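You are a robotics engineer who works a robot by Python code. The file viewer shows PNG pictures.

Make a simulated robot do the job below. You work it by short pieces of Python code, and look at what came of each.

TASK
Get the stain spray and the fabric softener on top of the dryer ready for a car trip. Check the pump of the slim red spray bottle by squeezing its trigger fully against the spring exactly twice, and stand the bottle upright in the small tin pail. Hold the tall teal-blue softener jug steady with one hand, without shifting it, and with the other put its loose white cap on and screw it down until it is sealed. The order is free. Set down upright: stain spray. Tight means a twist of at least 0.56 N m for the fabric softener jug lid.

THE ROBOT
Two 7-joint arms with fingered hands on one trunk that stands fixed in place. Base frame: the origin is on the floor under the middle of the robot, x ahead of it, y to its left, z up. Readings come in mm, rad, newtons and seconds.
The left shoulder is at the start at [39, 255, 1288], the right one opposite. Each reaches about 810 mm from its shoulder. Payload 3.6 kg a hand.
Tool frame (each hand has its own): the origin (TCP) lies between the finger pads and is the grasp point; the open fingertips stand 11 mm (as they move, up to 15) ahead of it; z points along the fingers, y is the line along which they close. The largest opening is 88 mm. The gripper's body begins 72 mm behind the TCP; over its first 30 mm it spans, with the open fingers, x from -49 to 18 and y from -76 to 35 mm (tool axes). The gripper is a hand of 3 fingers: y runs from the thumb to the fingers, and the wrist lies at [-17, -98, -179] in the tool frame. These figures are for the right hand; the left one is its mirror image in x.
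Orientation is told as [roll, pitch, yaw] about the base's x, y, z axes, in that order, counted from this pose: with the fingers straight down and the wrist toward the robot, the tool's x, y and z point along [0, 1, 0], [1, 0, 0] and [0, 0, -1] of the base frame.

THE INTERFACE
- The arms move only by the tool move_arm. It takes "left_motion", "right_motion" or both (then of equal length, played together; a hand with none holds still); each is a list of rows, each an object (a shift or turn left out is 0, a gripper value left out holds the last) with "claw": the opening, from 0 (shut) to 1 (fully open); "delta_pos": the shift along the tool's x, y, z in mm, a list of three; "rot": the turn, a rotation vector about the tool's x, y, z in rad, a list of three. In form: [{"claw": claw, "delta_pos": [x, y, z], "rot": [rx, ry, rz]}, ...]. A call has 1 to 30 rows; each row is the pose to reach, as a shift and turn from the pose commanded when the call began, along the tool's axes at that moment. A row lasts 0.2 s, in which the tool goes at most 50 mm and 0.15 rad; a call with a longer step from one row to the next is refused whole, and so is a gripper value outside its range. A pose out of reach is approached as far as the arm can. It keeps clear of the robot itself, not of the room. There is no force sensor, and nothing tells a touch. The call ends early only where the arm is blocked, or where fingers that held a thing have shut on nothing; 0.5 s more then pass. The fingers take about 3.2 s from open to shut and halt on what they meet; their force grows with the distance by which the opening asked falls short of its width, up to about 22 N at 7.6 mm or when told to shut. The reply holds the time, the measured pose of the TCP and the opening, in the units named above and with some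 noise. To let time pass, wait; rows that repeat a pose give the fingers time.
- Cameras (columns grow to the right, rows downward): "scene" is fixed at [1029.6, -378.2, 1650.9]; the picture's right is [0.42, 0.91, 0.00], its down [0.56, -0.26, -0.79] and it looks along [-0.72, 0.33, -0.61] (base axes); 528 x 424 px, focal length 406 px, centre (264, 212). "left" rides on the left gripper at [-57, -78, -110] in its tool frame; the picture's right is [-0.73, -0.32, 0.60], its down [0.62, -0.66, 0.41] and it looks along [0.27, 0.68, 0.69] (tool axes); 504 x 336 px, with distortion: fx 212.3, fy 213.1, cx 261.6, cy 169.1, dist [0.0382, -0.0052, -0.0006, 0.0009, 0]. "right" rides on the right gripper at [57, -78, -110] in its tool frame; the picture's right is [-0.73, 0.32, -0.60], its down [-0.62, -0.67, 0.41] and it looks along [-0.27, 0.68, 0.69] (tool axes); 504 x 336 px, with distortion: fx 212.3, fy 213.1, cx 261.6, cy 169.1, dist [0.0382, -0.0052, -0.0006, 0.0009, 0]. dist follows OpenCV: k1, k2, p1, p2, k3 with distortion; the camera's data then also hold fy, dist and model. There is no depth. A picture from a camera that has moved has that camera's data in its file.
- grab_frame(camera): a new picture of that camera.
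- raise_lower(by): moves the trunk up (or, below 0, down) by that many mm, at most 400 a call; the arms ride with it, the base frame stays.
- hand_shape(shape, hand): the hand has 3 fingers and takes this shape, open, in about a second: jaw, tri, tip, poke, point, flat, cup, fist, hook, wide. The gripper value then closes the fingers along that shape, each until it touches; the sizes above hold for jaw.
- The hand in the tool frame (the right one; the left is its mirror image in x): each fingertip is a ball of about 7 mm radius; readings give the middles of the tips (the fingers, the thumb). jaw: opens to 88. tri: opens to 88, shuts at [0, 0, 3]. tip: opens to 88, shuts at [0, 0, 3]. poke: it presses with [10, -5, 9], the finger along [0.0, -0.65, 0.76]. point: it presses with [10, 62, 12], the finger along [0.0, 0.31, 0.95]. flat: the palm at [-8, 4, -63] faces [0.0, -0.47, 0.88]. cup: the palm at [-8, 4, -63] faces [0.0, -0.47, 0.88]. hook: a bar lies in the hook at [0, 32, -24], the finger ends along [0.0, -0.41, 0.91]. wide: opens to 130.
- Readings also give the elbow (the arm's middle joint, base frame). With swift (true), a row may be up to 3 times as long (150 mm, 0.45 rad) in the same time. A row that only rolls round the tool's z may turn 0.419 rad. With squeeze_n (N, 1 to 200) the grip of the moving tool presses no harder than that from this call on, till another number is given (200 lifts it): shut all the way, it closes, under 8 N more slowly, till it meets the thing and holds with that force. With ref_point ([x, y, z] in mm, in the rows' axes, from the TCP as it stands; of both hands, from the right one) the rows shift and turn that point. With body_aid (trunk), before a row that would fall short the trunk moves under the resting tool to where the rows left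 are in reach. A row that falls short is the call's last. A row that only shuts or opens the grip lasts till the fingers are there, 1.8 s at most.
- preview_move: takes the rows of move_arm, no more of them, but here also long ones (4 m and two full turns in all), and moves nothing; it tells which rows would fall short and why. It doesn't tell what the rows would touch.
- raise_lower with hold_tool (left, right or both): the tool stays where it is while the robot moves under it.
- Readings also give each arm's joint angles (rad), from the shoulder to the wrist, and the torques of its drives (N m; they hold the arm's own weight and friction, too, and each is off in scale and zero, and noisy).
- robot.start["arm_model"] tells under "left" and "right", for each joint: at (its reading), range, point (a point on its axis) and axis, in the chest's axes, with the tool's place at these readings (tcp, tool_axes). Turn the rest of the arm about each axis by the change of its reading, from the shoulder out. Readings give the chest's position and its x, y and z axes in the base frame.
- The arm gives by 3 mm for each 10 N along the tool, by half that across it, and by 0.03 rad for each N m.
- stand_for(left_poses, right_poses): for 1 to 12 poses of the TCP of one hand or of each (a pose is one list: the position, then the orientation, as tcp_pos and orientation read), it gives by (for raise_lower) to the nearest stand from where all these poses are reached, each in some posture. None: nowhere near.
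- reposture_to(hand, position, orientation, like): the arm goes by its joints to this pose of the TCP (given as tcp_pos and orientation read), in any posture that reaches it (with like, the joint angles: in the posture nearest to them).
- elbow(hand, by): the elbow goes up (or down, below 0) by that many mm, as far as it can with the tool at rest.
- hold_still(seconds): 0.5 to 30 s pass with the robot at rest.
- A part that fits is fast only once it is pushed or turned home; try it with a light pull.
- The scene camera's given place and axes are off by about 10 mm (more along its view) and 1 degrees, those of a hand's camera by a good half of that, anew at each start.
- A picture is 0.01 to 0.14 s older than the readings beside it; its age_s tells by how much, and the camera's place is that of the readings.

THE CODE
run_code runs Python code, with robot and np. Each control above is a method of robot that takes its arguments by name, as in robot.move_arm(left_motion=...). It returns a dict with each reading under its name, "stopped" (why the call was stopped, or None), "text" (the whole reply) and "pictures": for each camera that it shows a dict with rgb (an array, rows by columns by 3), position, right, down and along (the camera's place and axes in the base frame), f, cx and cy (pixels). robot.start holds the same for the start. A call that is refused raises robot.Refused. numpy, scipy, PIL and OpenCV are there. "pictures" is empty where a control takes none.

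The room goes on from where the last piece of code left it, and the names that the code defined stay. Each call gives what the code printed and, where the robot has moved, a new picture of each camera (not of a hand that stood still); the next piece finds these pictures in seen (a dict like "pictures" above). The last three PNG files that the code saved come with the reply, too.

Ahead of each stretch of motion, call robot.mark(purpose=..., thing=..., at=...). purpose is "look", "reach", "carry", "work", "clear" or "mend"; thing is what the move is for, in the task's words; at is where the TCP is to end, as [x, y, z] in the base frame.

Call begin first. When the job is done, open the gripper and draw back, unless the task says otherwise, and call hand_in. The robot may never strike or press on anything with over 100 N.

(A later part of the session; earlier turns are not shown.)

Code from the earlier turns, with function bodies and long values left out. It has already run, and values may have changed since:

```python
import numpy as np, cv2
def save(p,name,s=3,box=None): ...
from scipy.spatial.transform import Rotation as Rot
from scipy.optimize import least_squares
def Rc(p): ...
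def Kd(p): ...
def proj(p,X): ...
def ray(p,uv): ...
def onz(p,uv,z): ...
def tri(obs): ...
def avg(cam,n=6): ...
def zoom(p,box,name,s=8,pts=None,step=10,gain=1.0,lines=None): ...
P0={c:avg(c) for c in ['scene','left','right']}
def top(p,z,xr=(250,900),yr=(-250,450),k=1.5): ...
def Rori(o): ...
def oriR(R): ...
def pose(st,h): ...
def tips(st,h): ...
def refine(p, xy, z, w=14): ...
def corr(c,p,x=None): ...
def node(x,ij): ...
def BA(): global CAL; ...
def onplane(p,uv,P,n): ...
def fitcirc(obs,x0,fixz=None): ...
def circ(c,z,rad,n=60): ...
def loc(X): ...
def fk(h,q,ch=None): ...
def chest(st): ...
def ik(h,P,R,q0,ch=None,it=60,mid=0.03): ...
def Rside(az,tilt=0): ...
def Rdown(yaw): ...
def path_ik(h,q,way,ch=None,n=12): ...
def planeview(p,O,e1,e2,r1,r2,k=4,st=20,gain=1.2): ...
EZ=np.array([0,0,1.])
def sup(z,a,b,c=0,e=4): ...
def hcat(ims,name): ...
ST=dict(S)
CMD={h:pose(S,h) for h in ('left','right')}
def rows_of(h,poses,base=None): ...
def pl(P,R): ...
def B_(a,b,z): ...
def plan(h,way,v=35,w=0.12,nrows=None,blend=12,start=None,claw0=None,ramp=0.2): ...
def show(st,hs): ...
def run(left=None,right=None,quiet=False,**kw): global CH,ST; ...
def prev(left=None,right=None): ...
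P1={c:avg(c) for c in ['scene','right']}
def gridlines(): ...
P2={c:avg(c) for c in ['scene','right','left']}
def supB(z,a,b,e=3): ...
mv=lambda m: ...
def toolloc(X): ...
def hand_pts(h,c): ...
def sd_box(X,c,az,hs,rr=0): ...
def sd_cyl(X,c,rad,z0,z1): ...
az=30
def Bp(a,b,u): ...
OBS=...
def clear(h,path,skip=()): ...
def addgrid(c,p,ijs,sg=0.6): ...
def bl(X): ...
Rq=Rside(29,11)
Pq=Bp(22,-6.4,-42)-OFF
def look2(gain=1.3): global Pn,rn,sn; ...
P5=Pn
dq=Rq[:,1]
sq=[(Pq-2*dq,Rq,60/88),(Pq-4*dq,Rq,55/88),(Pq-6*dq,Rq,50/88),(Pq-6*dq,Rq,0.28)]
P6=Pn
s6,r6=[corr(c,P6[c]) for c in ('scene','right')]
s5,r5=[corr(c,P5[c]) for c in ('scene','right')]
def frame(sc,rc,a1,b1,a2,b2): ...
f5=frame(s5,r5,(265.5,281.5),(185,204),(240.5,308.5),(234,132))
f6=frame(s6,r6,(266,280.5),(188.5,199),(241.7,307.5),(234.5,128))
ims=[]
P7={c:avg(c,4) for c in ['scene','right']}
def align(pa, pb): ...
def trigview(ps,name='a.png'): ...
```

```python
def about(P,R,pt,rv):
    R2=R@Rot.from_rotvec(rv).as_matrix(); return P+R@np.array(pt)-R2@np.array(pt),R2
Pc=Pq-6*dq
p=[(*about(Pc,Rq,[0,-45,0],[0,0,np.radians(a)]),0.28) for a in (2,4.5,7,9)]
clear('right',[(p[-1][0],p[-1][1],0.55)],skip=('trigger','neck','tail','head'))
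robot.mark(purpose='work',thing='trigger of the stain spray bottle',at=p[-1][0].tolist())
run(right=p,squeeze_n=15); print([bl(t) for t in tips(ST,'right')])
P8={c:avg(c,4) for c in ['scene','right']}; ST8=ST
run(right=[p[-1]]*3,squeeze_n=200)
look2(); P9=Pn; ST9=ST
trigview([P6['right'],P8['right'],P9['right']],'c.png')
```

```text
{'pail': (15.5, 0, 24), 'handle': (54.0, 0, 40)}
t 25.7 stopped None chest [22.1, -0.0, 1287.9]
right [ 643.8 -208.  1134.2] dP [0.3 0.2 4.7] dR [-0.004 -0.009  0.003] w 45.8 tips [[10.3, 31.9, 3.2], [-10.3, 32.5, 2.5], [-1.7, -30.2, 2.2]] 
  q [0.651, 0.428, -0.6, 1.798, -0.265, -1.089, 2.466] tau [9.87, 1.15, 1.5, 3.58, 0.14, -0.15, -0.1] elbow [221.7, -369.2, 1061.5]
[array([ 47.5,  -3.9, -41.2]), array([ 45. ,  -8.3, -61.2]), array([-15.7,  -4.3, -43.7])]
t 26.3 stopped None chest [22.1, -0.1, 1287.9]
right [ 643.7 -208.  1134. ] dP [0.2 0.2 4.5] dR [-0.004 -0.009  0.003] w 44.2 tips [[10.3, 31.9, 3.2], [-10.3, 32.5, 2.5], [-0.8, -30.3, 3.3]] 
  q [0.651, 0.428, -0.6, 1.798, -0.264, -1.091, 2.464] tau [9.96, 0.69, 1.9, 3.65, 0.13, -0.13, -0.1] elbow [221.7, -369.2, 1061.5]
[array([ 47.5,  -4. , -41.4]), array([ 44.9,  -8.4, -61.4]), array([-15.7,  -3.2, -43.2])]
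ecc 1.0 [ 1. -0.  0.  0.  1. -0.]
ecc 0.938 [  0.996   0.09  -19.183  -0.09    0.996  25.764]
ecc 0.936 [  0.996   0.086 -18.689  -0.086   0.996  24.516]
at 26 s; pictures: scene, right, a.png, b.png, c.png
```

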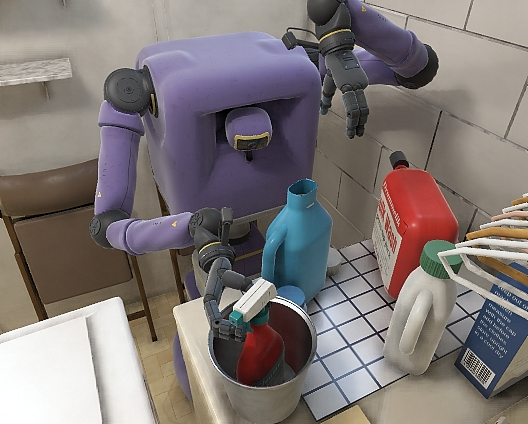

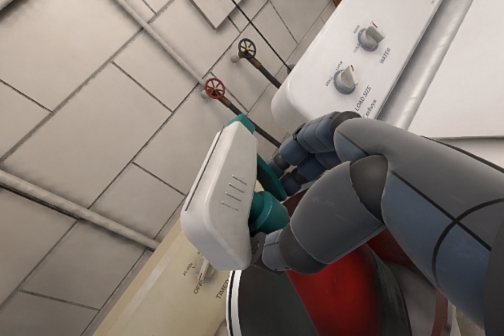

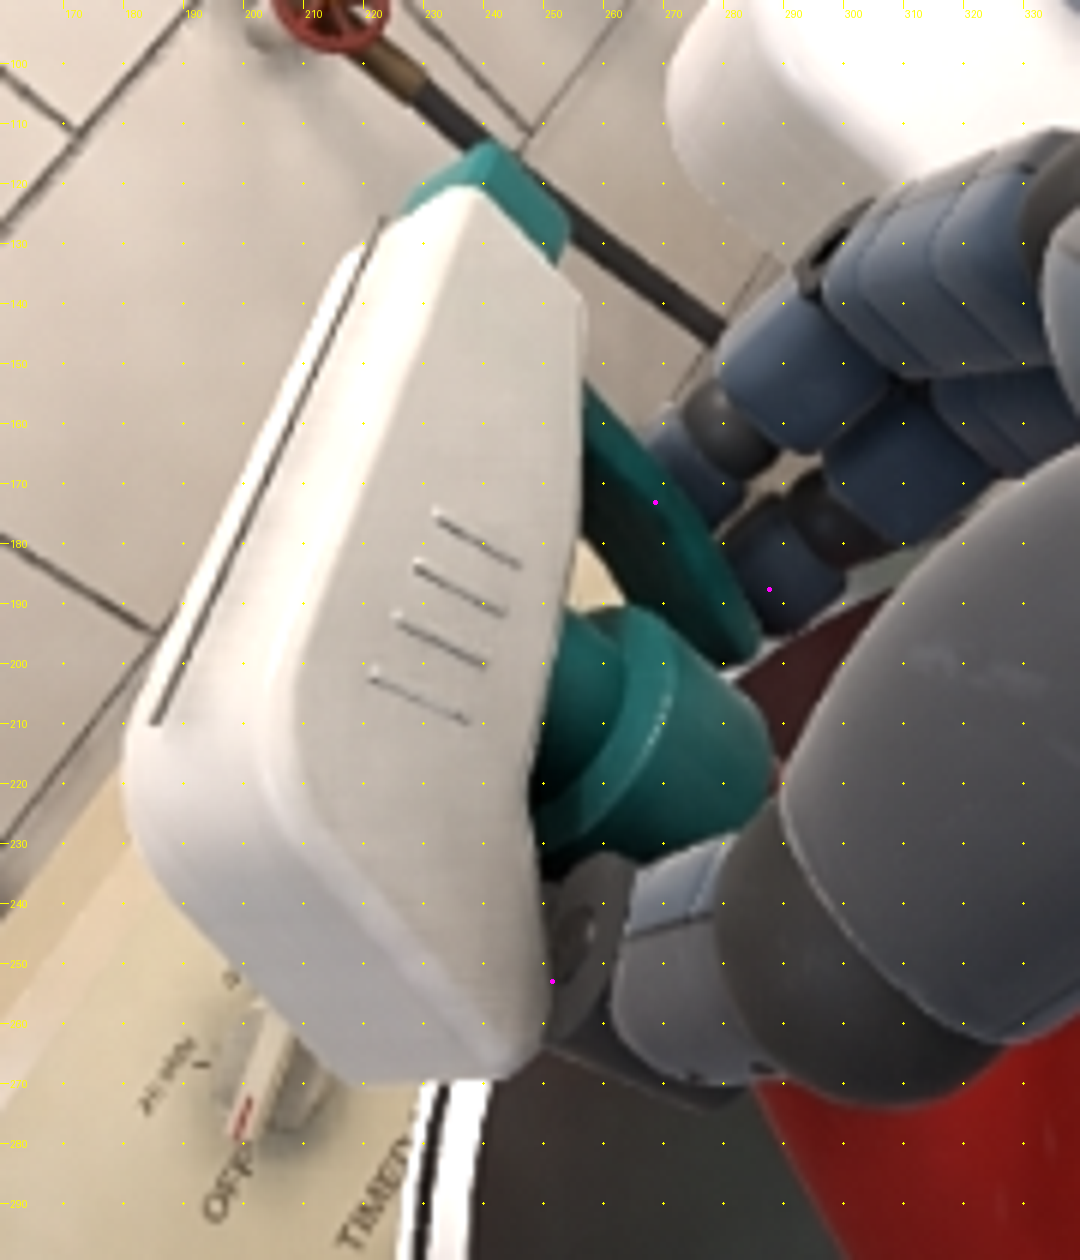

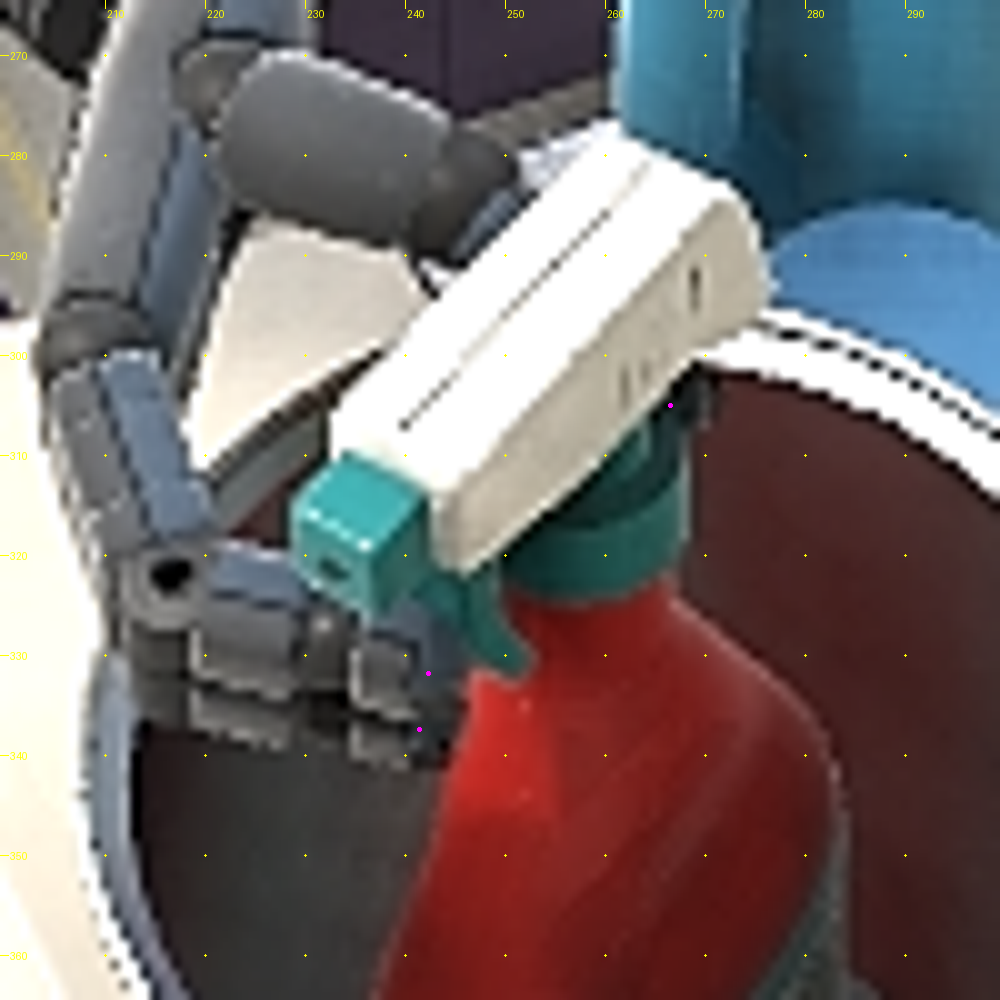

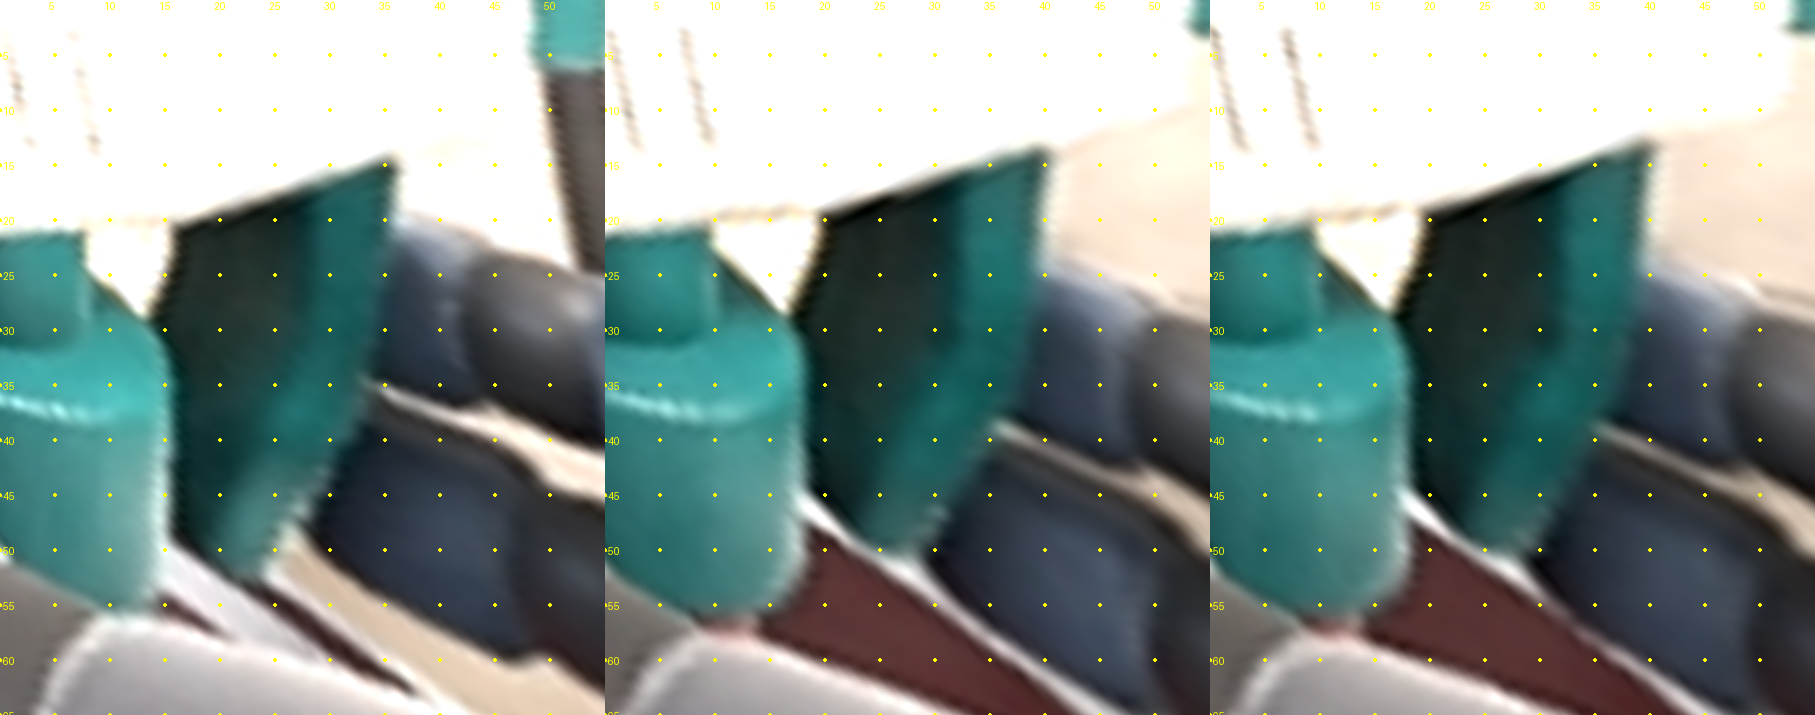

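```python
Pc,Rc2=CMD['right']; Pc=Pc+[0,0,0.5]
rel=[(Pc,Rc2,50/88),(Pc+2*dq,Rc2,55/88),(Pc+4*dq,Rc2,60/88),(Pc+6*dq,Rc2,65/88),(Pc+7.5*dq,Rc2,70/88),(Pc+7.5*dq,Rc2,74/88)]
run(right=rel)
look2(); P10=Pn
trigview([P5['right'],P9['right'],P10['right']],'c.png')
```

```text
t 28.2 stopped None chest [22.7, 0.9, 1289.0]
right [ 647.8 -214.6 1131.6] dP [0.6 0.1 1.6] dR [-0.005  0.     0.003] w 76.4 tips [[9.5, 44.1, 3.6], [-9.7, 44.5, 3.7], [0.1, -46.4, 1.8]] 
  q [0.66, 0.449, -0.606, 1.782, -0.241, -1.079, 2.473] tau [13.76, 0.7, 3.73, 4.92, -0.94, 0.62, 0.05] elbow [226.5, -373.4, 1067.4]
[array([ 67.2,  -4. , -46.7]), array([ 64.6,  -7.5, -65.4]), array([-23.7,  -3.5, -41.9])]
ecc 0.994 [ 0.999 -0.032  3.288  0.032  0.999 -2.603]
ecc 0.936 [  0.996   0.086 -18.689  -0.086   0.996  24.516]
ecc 0.855 [  0.998   0.065 -21.995  -0.065   0.998  20.52 ]
at 28 s; pictures: scene, right, a.png, b.png, c.png
```

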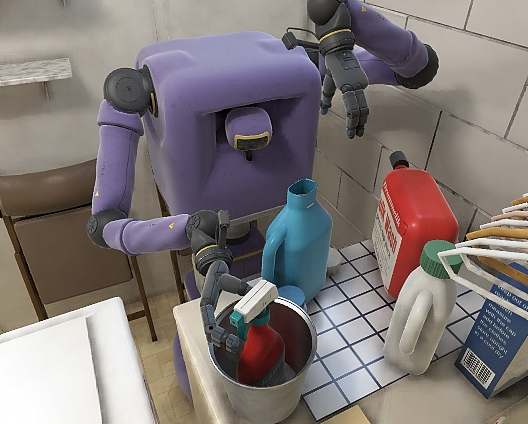

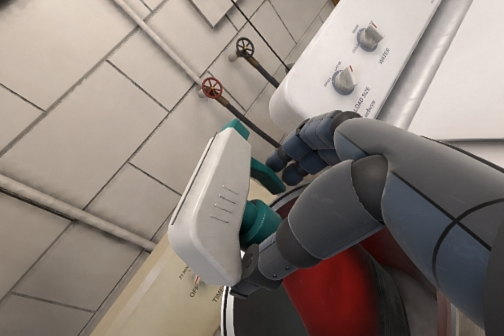

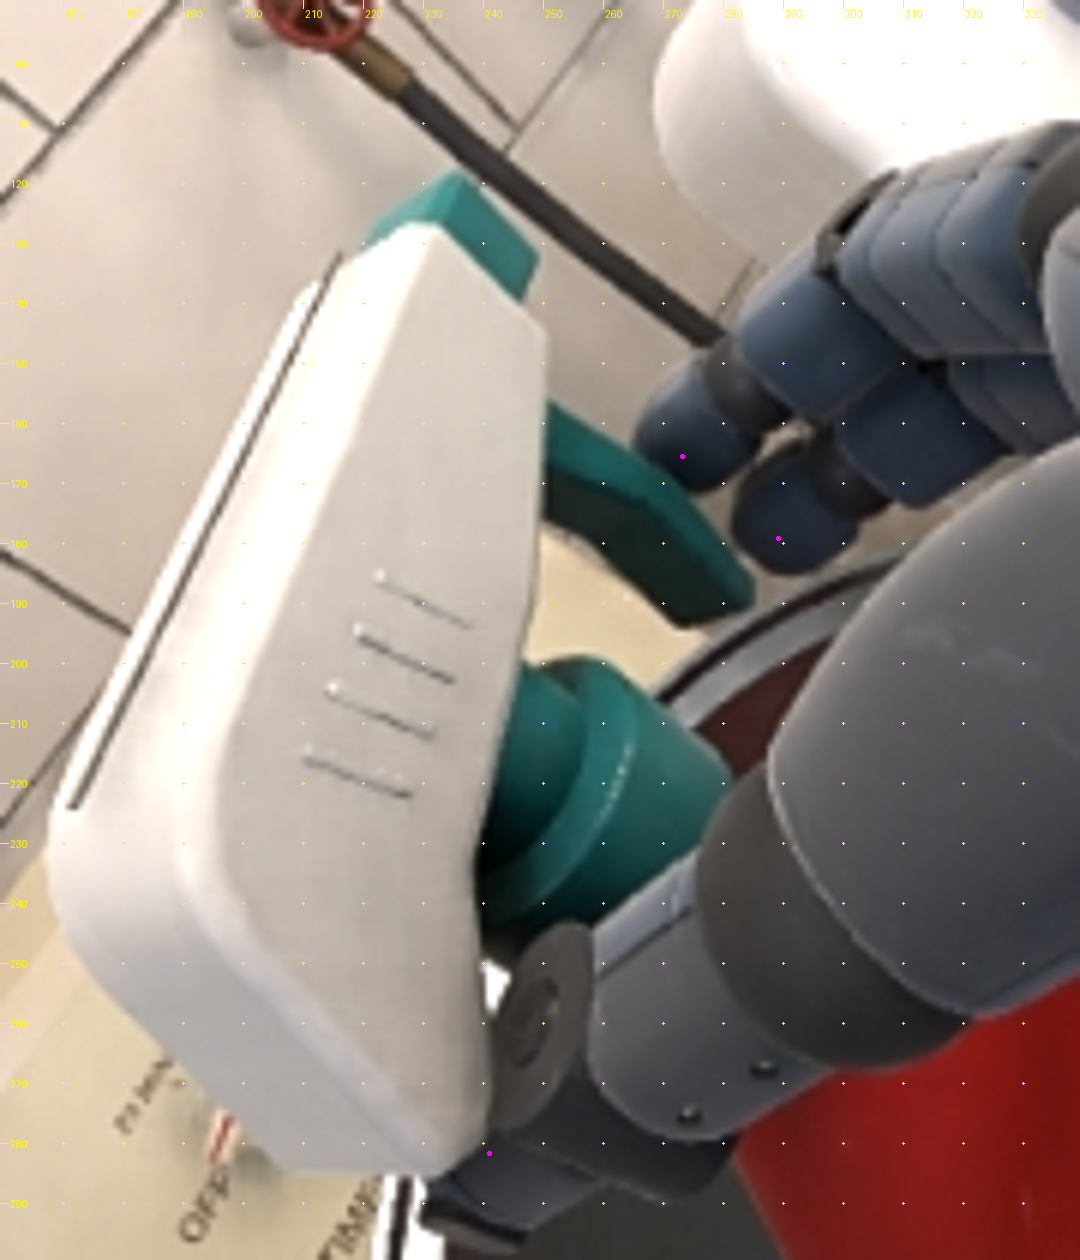

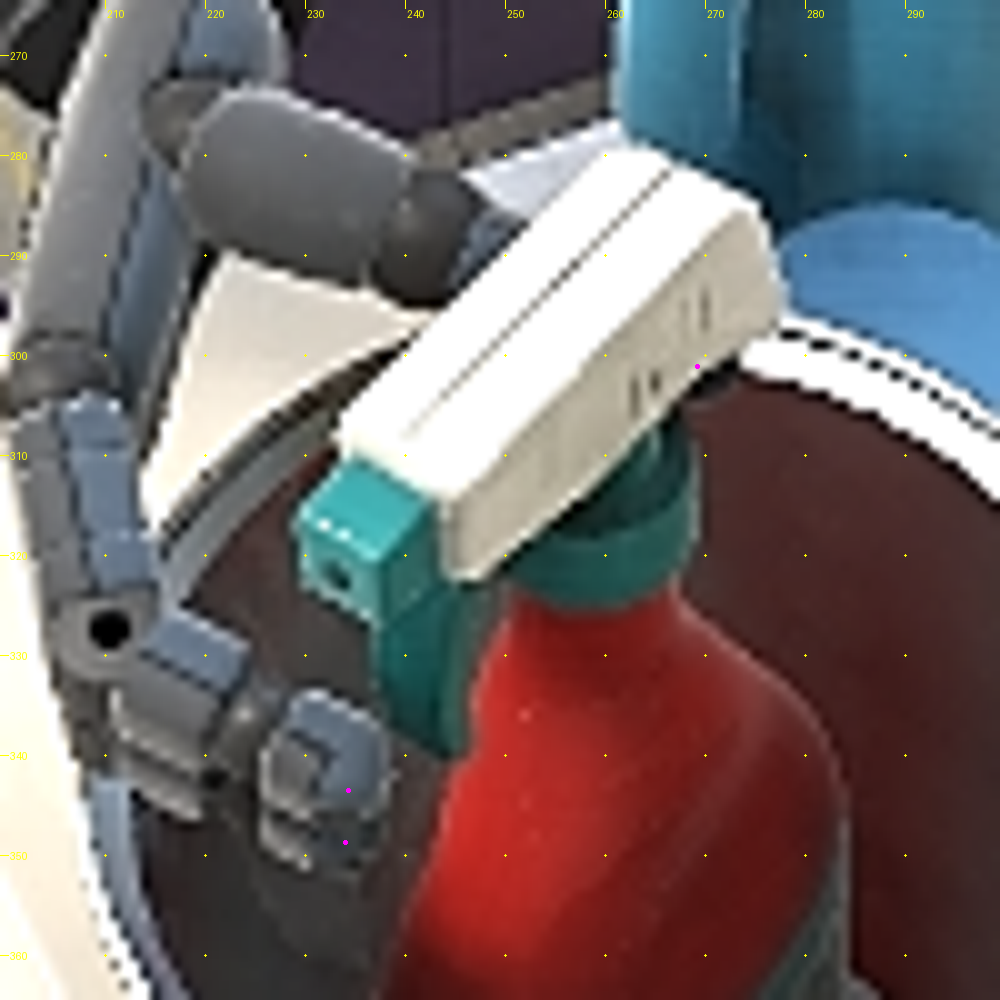

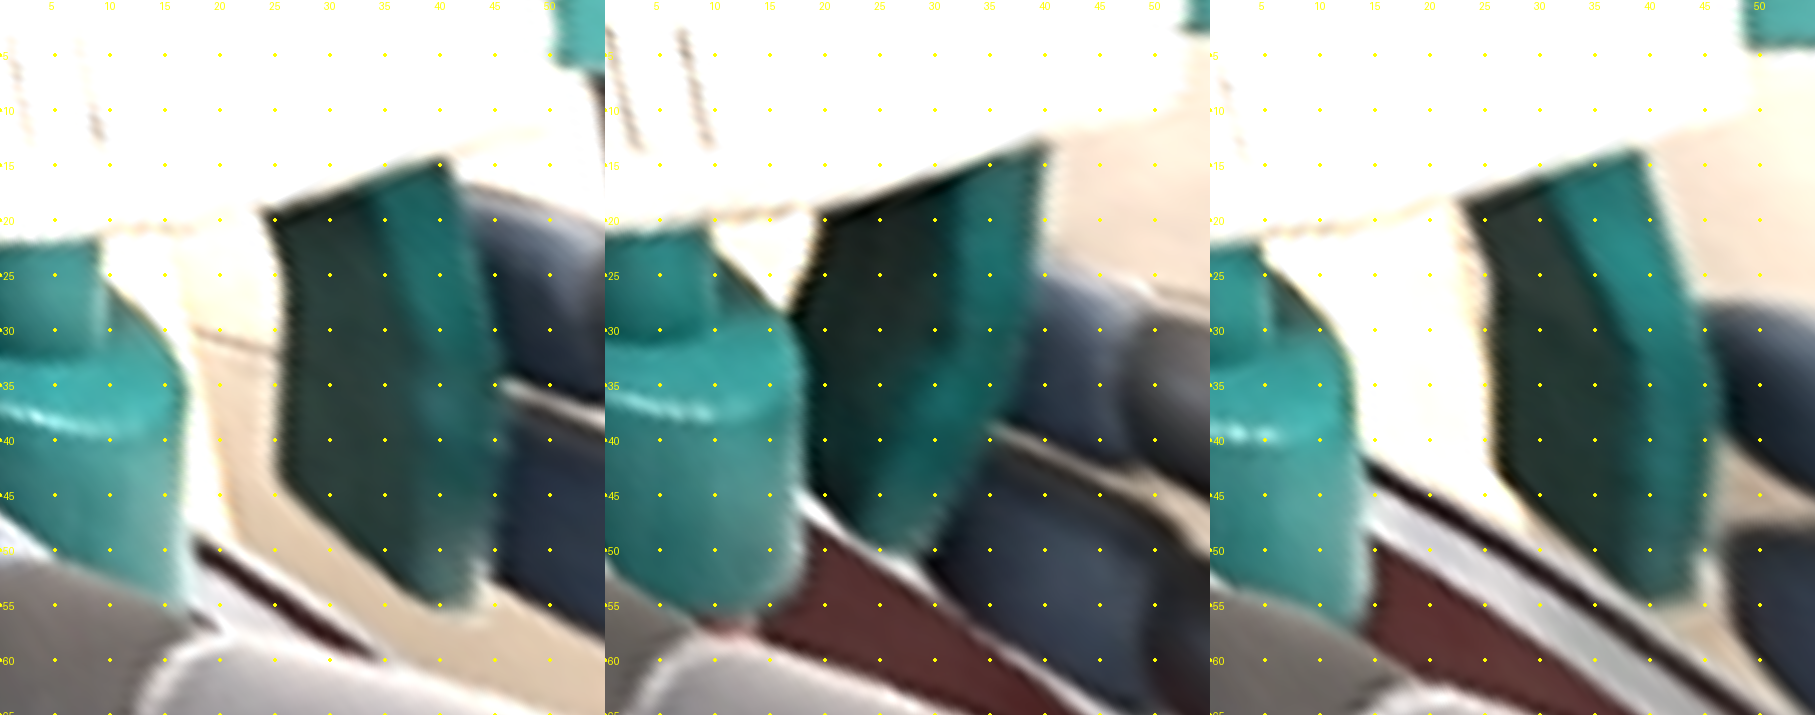

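```python
Pc=Pc+[0,0,1.5]
sq=[(Pc+7*dq,Rc2,69/88),(Pc+6*dq,Rc2,64/88),(Pc+4*dq,Rc2,59/88),(Pc+1.5*dq,Rc2,54/88),(Pc-1*dq,Rc2,49/88),(Pc-1*dq,Rc2,0.28)]
run(right=sq)
look2(); P11=Pn
trigview([P9['right'],P11['right']],'c.png')
```

```text
t 30.3 stopped None chest [23.1, 0.9, 1289.0]
right [ 643.5 -206.7 1133.5] dP [0.5 0.6 2. ] dR [0.005 0.004 0.002] w 42.7 tips [[10.5, 29.5, 3.1], [-9.9, 29.4, 2.8], [-0.2, -31.4, 3.7]] 
  q [0.656, 0.431, -0.607, 1.799, -0.25, -1.107, 2.471] tau [15.44, 1.03, 4.86, 5.62, -1.54, 0.77, -0.16] elbow [224.4, -371.5, 1067.6]
[array([ 44. ,  -3.4, -41.8]), array([ 40.5,  -7.5, -61.5]), array([-17.8,  -2.1, -42.6])]
ecc 0.936 [  0.996   0.086 -18.689  -0.086   0.996  24.516]
ecc 0.92 [  0.991   0.136 -28.513  -0.136   0.991  32.952]
at 30 s; pictures: scene, right, a.png, b.png, c.png
```

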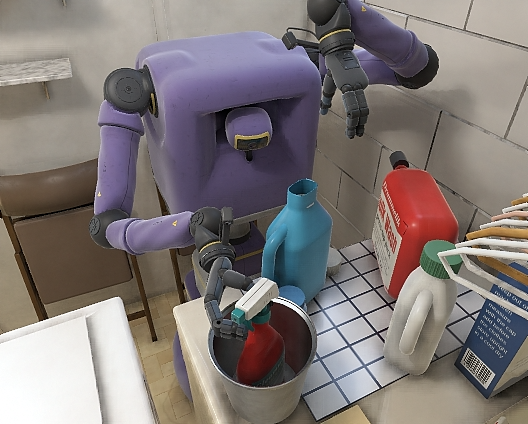

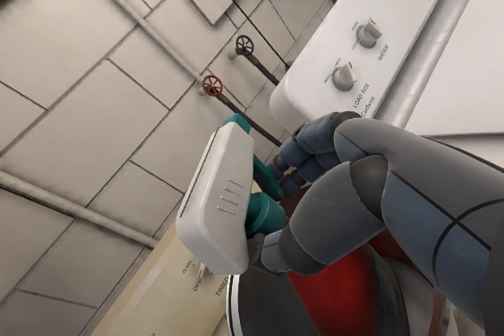

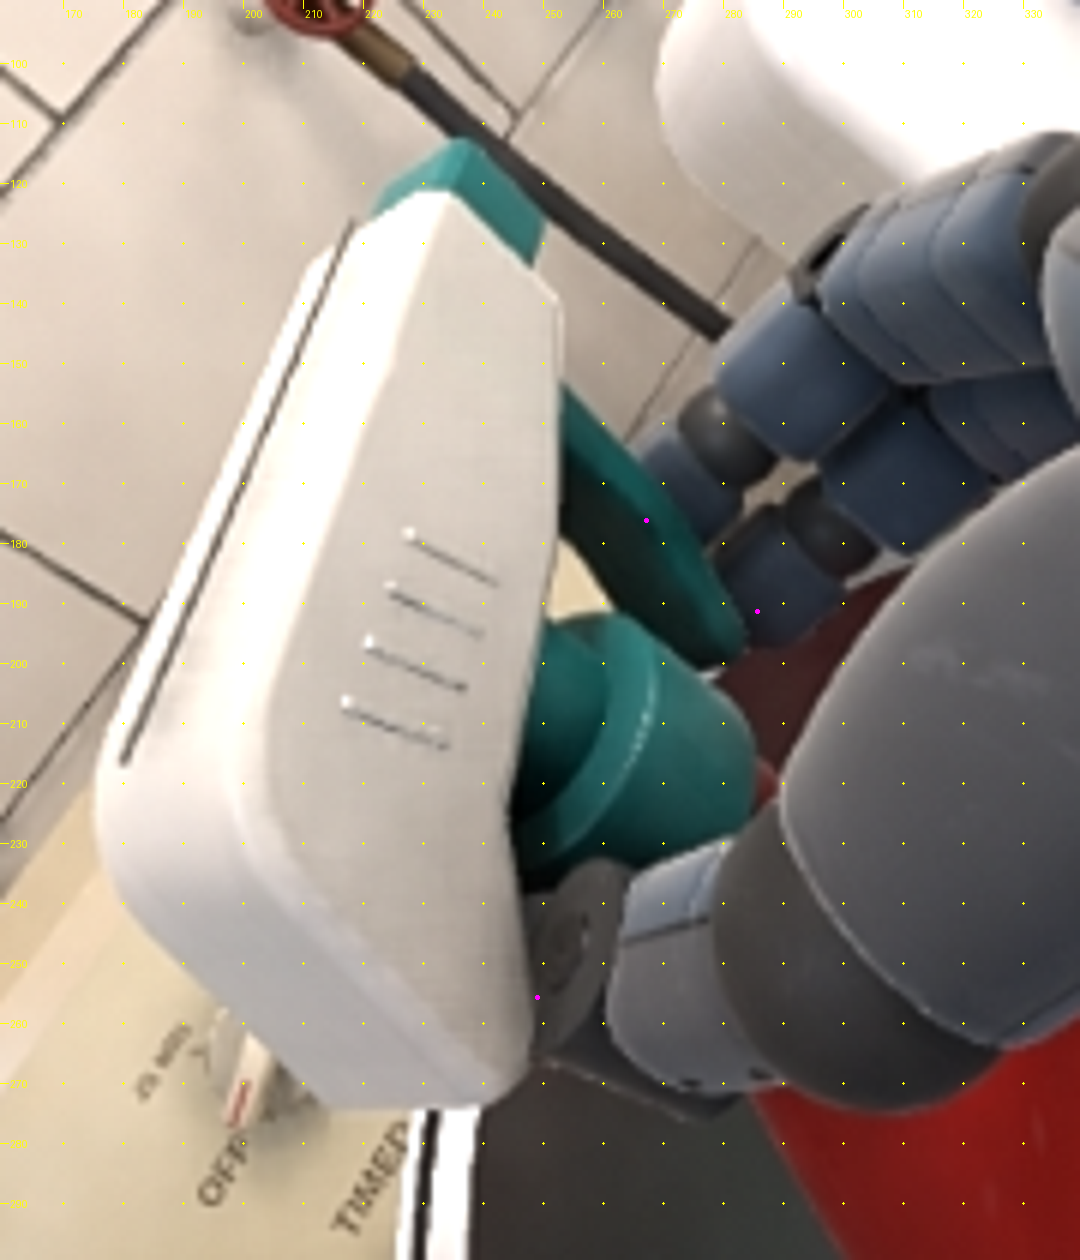

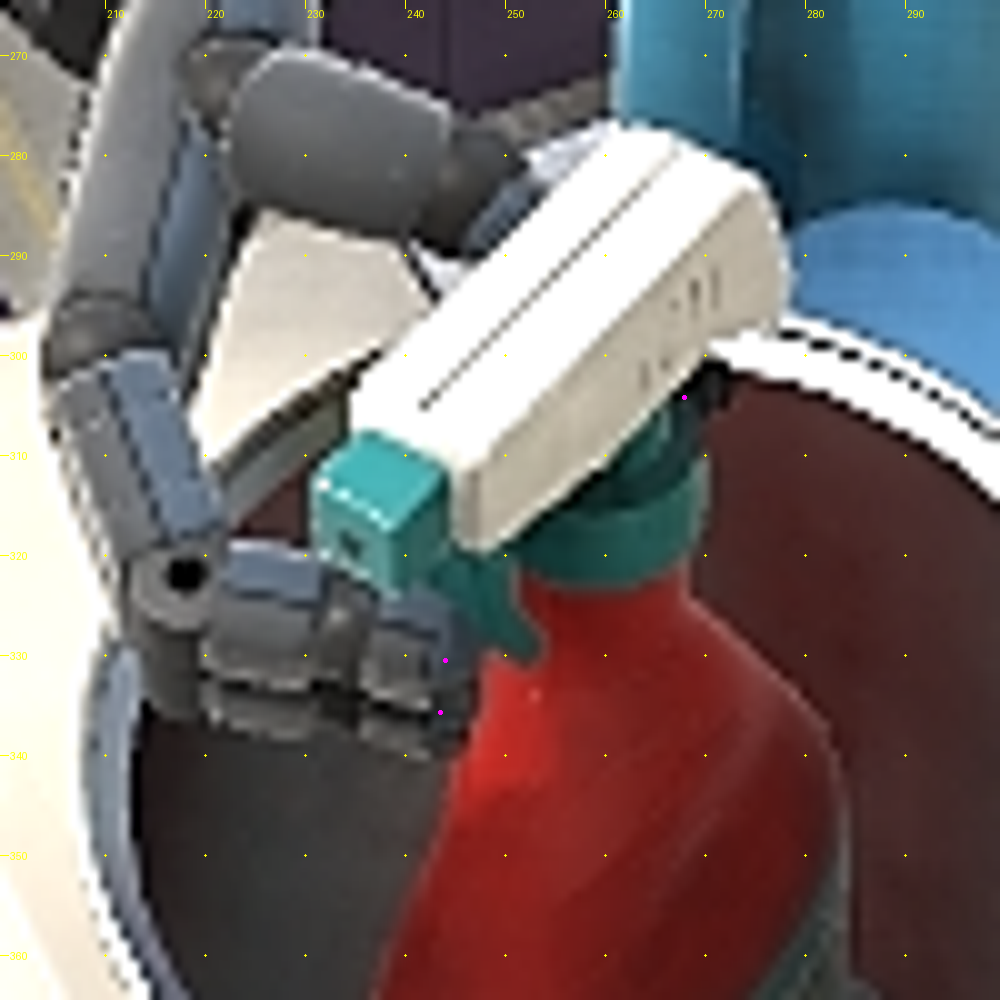

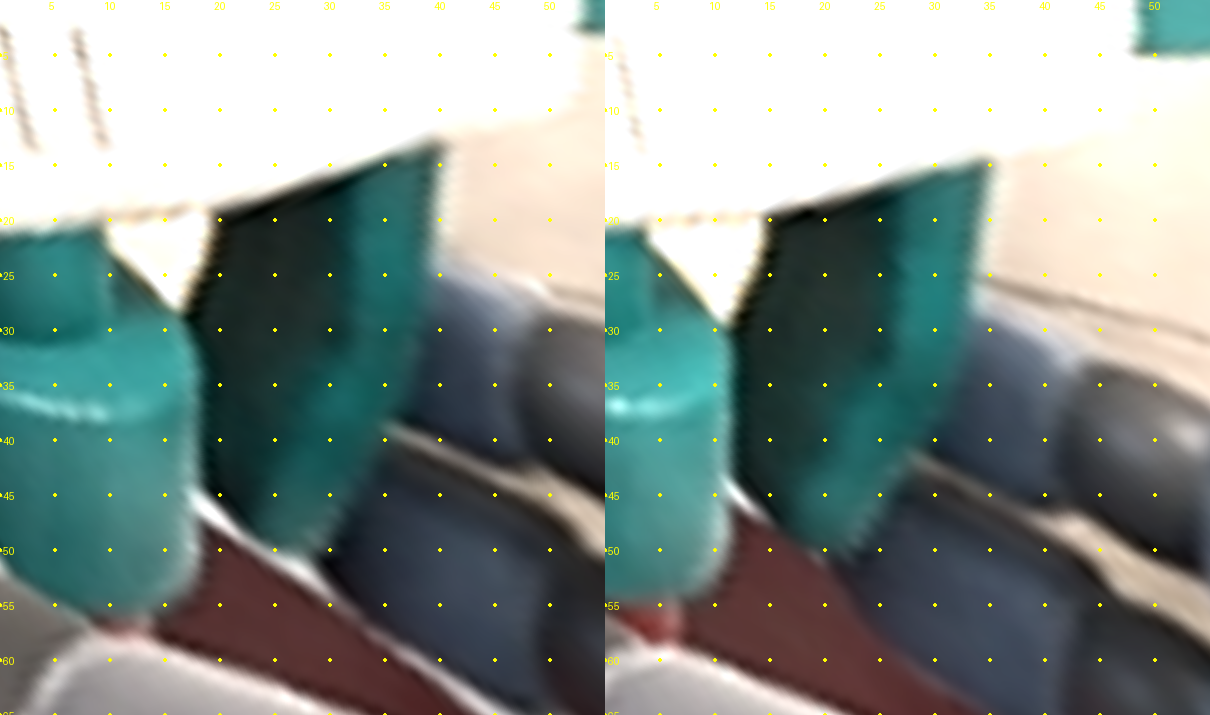

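```python
o=BA()
s,l,r=[corr(c,P0[c]) for c in ('scene','left','right')]; r1=corr('right',P1['right']); r2=corr('right',P2['right'])
def fitvcyl(obs,x0):
    def f(x):
        res=[]
        for p,uvs in obs:
            for uv in uvs:
                v=ray(p,uv)[:2]; v/=np.linalg.norm(v); w=x[:2]-p['position'][:2]; res.append(abs(v[0]*w[1]-v[1]*w[0])-x[2])
        return res
    o=least_squares(f,x0); return o.x,o.fun.round(1)
print('handle',fitvcyl([(s,[(261.5,265),(274.3,265),(262,255),(274.7,255)]),(r1,[(193,112),(187,125),(170,105),(165.5,120)]),(r,[(93,195),(73.5,195)]),(l,[(466.5,160)])],[491,-109,12]))
print('cap',fitcirc([(s,[(329.5,246.5),(335,249),(339.5,253.5),(340.5,259),(337,264),(331,266.3),(327,266.3)]),(l,[(372,265.5),(362,271),(358.5,284),(363,298),(375,310),(390,314.5),(402,310),(407,297),(404,285)])],[420,90,950,35]))
print('mouth c',tri([(s,(302,187)),(l,(394.5,187.5))]))
print('red jug base',onz(l,(310.5,229),919),onz(l,(317,298),919),onz(s,(391,298),919),onz(s,(372,250),919))
print('hangers',tri([(s,(438.5,254)),(l,(231,27))]),tri([(s,(467,236)),(l,(222,42))]),tri([(s,(467,236)),(r2,(253,69))]),tri([(s,(438.5,254)),(r2,(265,85))]))
zoom(r1,(0,0,260,200),'a.png',5)
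zoom(r2,(0,0,504,200),'b.png',3)
zoom(s,(340,130,528,390),'c.png',5)
```

```text
cams [[ 0.081 -7.061 22.255 -0.011 -0.015 -0.008]
 [-4.847 -4.561 11.894  0.001 -0.004 -0.   ]
 [-2.52  -0.619 -5.707  0.002  0.011 -0.002]] 
sd [[2.053 1.976 1.907 0.003 0.003 0.002]
 [0.971 0.983 1.285 0.003 0.002 0.003]
 [0.592 0.779 1.236 0.002 0.002 0.002]] 
grid [ 381.88  -133.792  918.397   51.152   71.277   -0.001] [0.828 0.647 1.35  0.12  0.178 0.002] rms 0.478401712883806
seamb [ 424.332 -217.115 1183.041]
seamf [ 445.446 -277.866 1187.874]
blue [ 541.877  -84.446 1016.157]
sb4 [ 632.861 -179.238 1190.686]
sf4 [ 664.062 -235.068 1192.277]
nz4 [ 665.555 -252.339 1187.226]
handle (array([ 492.379, -106.675,   12.168]), array([ 1.1,  0.1,  0.1,  0.4, -1.4,  0.4,  1.3, -1.1,  0.2, -0.7, -0.4]))
cap (array([419.286,  90.293, 950.648,  36.776]), array([-0.1, -1. , -1.3, -1.1, -0.4,  0.1, -0.5,  0.5,  1.5,  0.9,  0.7,  0.4,  0.5,  0.5, -0.1, -0.7]))
mouth c (array([ 454.138,  -15.23 , 1206.119]), [array([0.4, 0. ]), array([ 0.9, -0.1])])
red jug base [592.389 160.193 919.   ] [459.473 223.056 919.   ] [576.299 169.5   919.   ] [425.773 232.184 919.   ]
hangers (array([ 775.069,   -6.727, 1303.533]), [array([ 6.1, -3.8]), array([ 5.2, -0. ])]) (array([ 772.364,   28.005, 1308.613]), [array([-2.4,  1.7]), array([-2.1, -0.2])]) (array([ 789.091,   -6.765, 1324.627]), [array([-8.5,  8.2]), array([  1.4, -10.6])]) (array([ 790.322,  -42.001, 1320.48 ]), [array([-2.7,  2.5]), array([ 0.3, -3.2])])
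at 30 s; pictures: a.png, b.png, c.png
```

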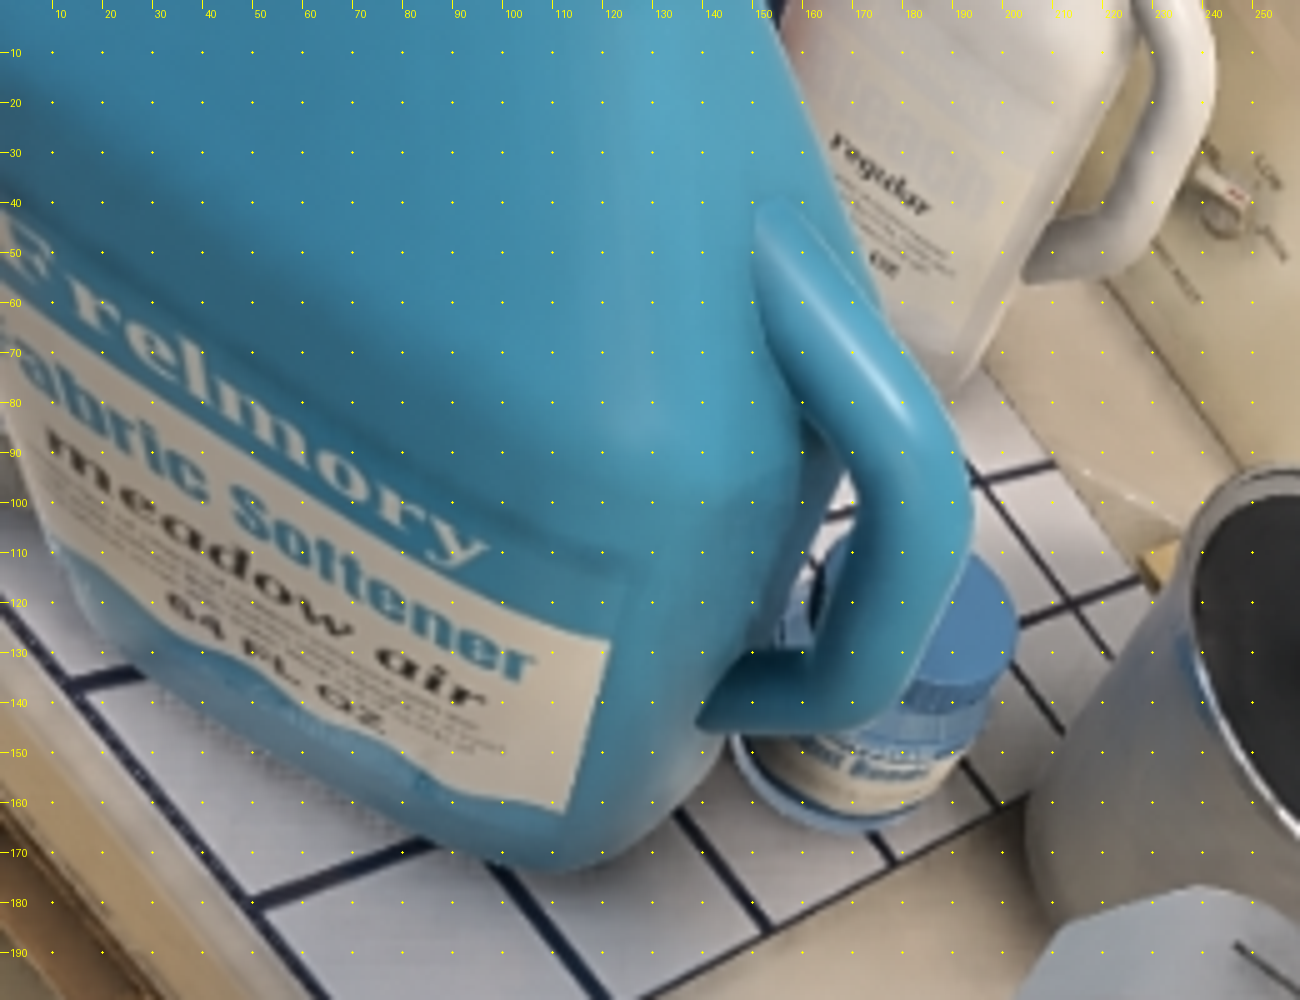

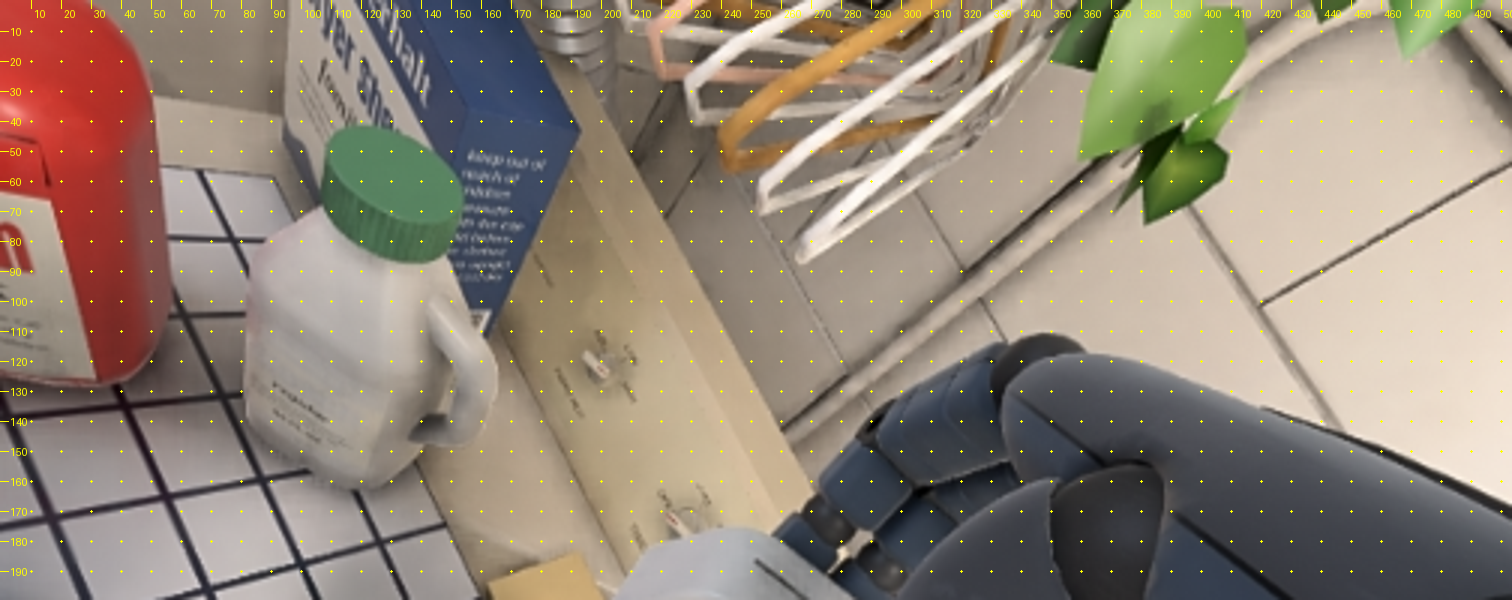

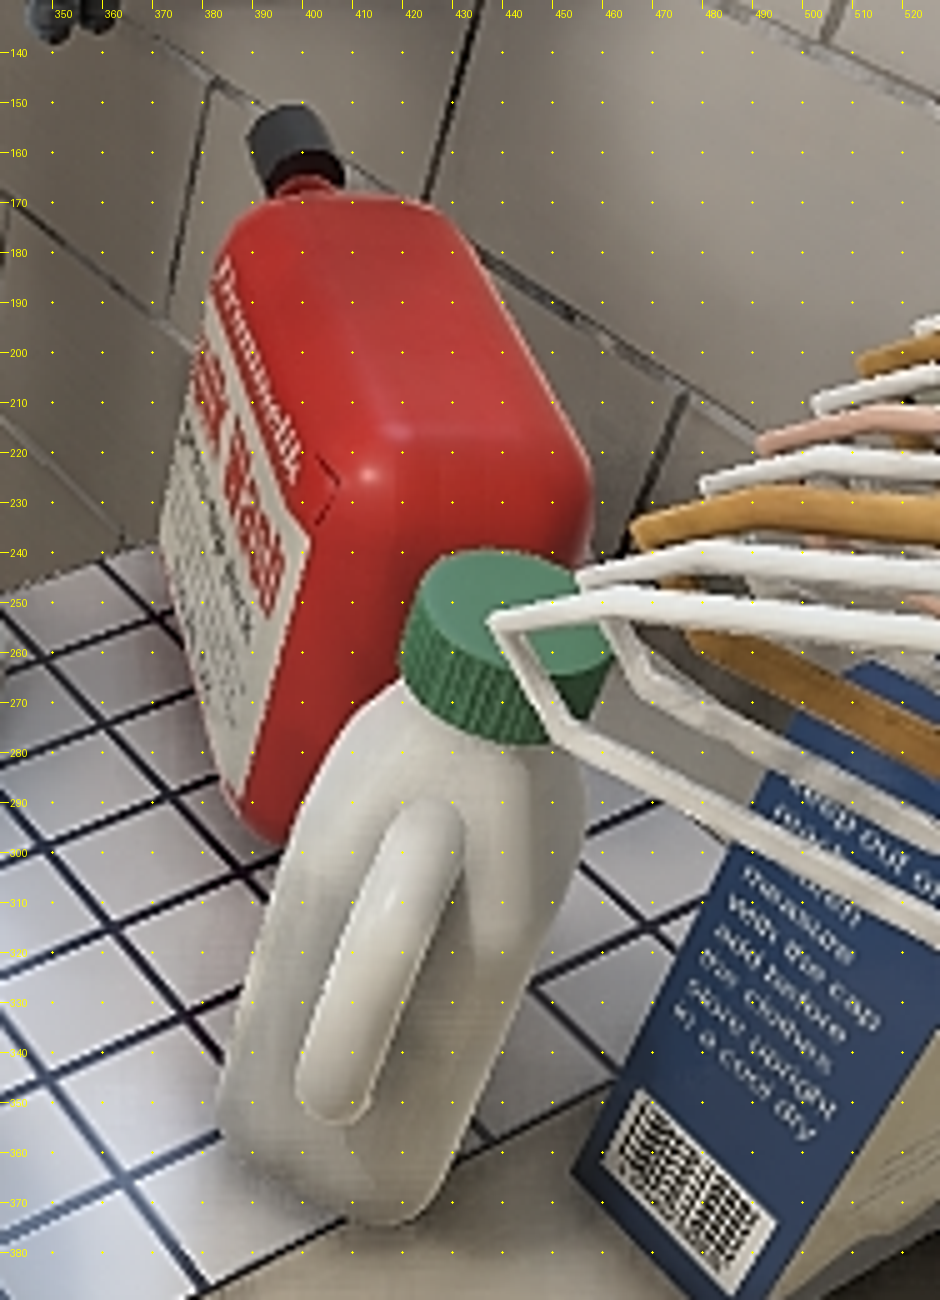

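```python
print('dryer left edge',onz(r2,(52,32),918),onz(r2,(94,38),918))
EY=np.array([0,1.,0])
for Y in (450,500,550,600):
    print(Y,'scene',[onplane(s,uv,np.array([0,Y,0]),EY)[[0,2]].round() for uv in [(380,146),(371,194),(441,111),(422,171),(477,208),(406,16),(464,30)]],'left',[onplane(l,uv,np.array([0,Y,0]),EY)[[0,2]].round() for uv in [(115,272),(108,320),(168,272)]])
nr=np.array([0.4,0.917,0]); 
for off in (40,55): print('spout',[onplane(s,uv,np.array([500,201,0])+off*nr,nr).round() for uv in [(394,153),(399,166),(435,217)]])
J=np.array([455,-15.2,0]); HB=np.array([492,-107.,0]); jd=(HB-J)/np.linalg.norm(HB-J); jn=np.array([-jd[1],jd[0],0]); print(np.degrees(np.arctan2(jd[1],jd[0])))
planeview(r1,J,jd,EZ,(30,140),(980,1180),5,10).save('a.png')
OBS['head']=lambda X:sd_box(X,Bp(19,-4,-3),az-90,[50,11,16]); OBS['tail']=lambda X:sd_box(X,Bp(-21,-4,-20),az-90,[9,11,10]); OBS['trigger']=lambda X:sd_box(X,Bp(50,-4,-38),az-90,[5,7,20]); OBS['neck']=lambda X:sd_cyl(X,Bp(8,-4,0),16,1090,1165)
OBS['red']=lambda X:sd_box(X,np.array([525,250,1040]),-23.5,[105,55,122],20)
Rh=Rside(100,15); Ph=HB+[0,0,1072]-3.5*Rh[:,2]; Phpre=Ph-30*Rh[:,2]
Po=Pc+7.5*dq
pB=plan('right',[(Po-50*Rc2[:,2],Rside(32,12),0.9),(np.array([540,-215,1135]),Rside(60,15),0.75),(Phpre-25*Rh[:,2],Rside(93,15),0.62),(Phpre,Rh,0.6)],start=(Po,Rc2),claw0=0.88,v=28,w=0.12)
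print(len(pB)); clear('right',pB); clear('right',[(Ph,Rh,.6)]); prev(right=pB+[(Ph,Rh,.6)])
CAP=np.array([419.5,90.,950.6])
for yw in (0,10,20):
    pL=plan('left',[(CAP+[-5,10,200],Rdown(yw),1),(CAP+[0,0,40],Rdown(yw),1),(CAP+[0,0,-12],Rdown(yw),1)],v=28); clear('left',pL)
prev(left=pL)
```

```text
dryer left edge [686.843 433.894 918.   ] [772.892 435.293 918.   ]
450 scene [array([ 153., 1043.]), array([155., 863.]), array([ 339., 1231.]), array([ 332., 1052.]), array([ 521., 1050.]), array([ 154., 1415.]), array([ 340., 1420.])] left [array([ 606., 1230.]), array([ 528., 1229.]), array([ 614., 1119.])]
500 scene [array([ 100., 1007.]), array([103., 815.]), array([ 298., 1205.]), array([ 291., 1016.]), array([ 491., 1014.]), array([ 102., 1401.]), array([ 299., 1407.])] left [array([ 633., 1207.]), array([ 546., 1206.]), array([ 642., 1083.])]
550 scene [array([ 48., 970.]), array([ 50., 768.]), array([ 257., 1180.]), array([250., 980.]), array([462., 978.]), array([  50., 1387.]), array([ 258., 1393.])] left [array([ 660., 1185.]), array([ 564., 1184.]), array([ 670., 1048.])]
600 scene [array([ -4., 933.]), array([ -2., 720.]), array([ 216., 1155.]), array([208., 944.]), array([432., 942.]), array([  -2., 1373.]), array([ 217., 1380.])] left [array([ 687., 1162.]), array([ 582., 1161.]), array([ 697., 1013.])]
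spout [array([ 353.,  309., 1152.]), array([ 396.,  290., 1143.]), array([ 596.,  203., 1159.])]
spout [array([ 325.,  337., 1132.]), array([ 370.,  318., 1122.]), array([ 579.,  227., 1138.])]
-68.04809537885114
15
{'head': (11.4, 0, 18), 'tail': (0.9, 0, 17), 'trigger': (4.7, 0, 8), 'neck': (7.8, 0, 16), 'pail': (-4.0, 12, 11), 'jug': (45.8, 14, 16), 'handle': (21.5, 14, 0), 'jar': (43.5, 14, 8)}
{'pail': (12.4, 0, 14), 'jug': (16.9, 0, 16), 'jugsh': (48.7, 0, 16), 'handle': (12.8, 0, 16), 'jar': (34.5, 0, 8)}
every row is in reach
right fingertips at the last pose, as now bent (base frame): [[522.0, -100.0, 1084.0], [522.0, -105.0, 1065.0], [462.0, -113.0, 1073.0]]
{'jug': (9.2, 17, 6), 'jugsh': (32.6, 11, 6), 'jugneck': (55.2, 5, 0), 'top': (5.6, 17, 0)}
{'jug': (14.6, 17, 7), 'jugsh': (37.6, 11, 7), 'top': (5.6, 17, 0)}
{'jug': (8.0, 14, 42), 'jugsh': (24.7, 13, 42), 'jugneck': (48.3, 11, 42), 'top': (5.6, 17, 0)}
every row is in reach
left fingertips at the last pose, as now bent (base frame): [[470.0, 100.0, 936.0], [463.0, 118.0, 936.0], [370.0, 74.0, 938.0]]
at 30 s; pictures: scene, a.png
```

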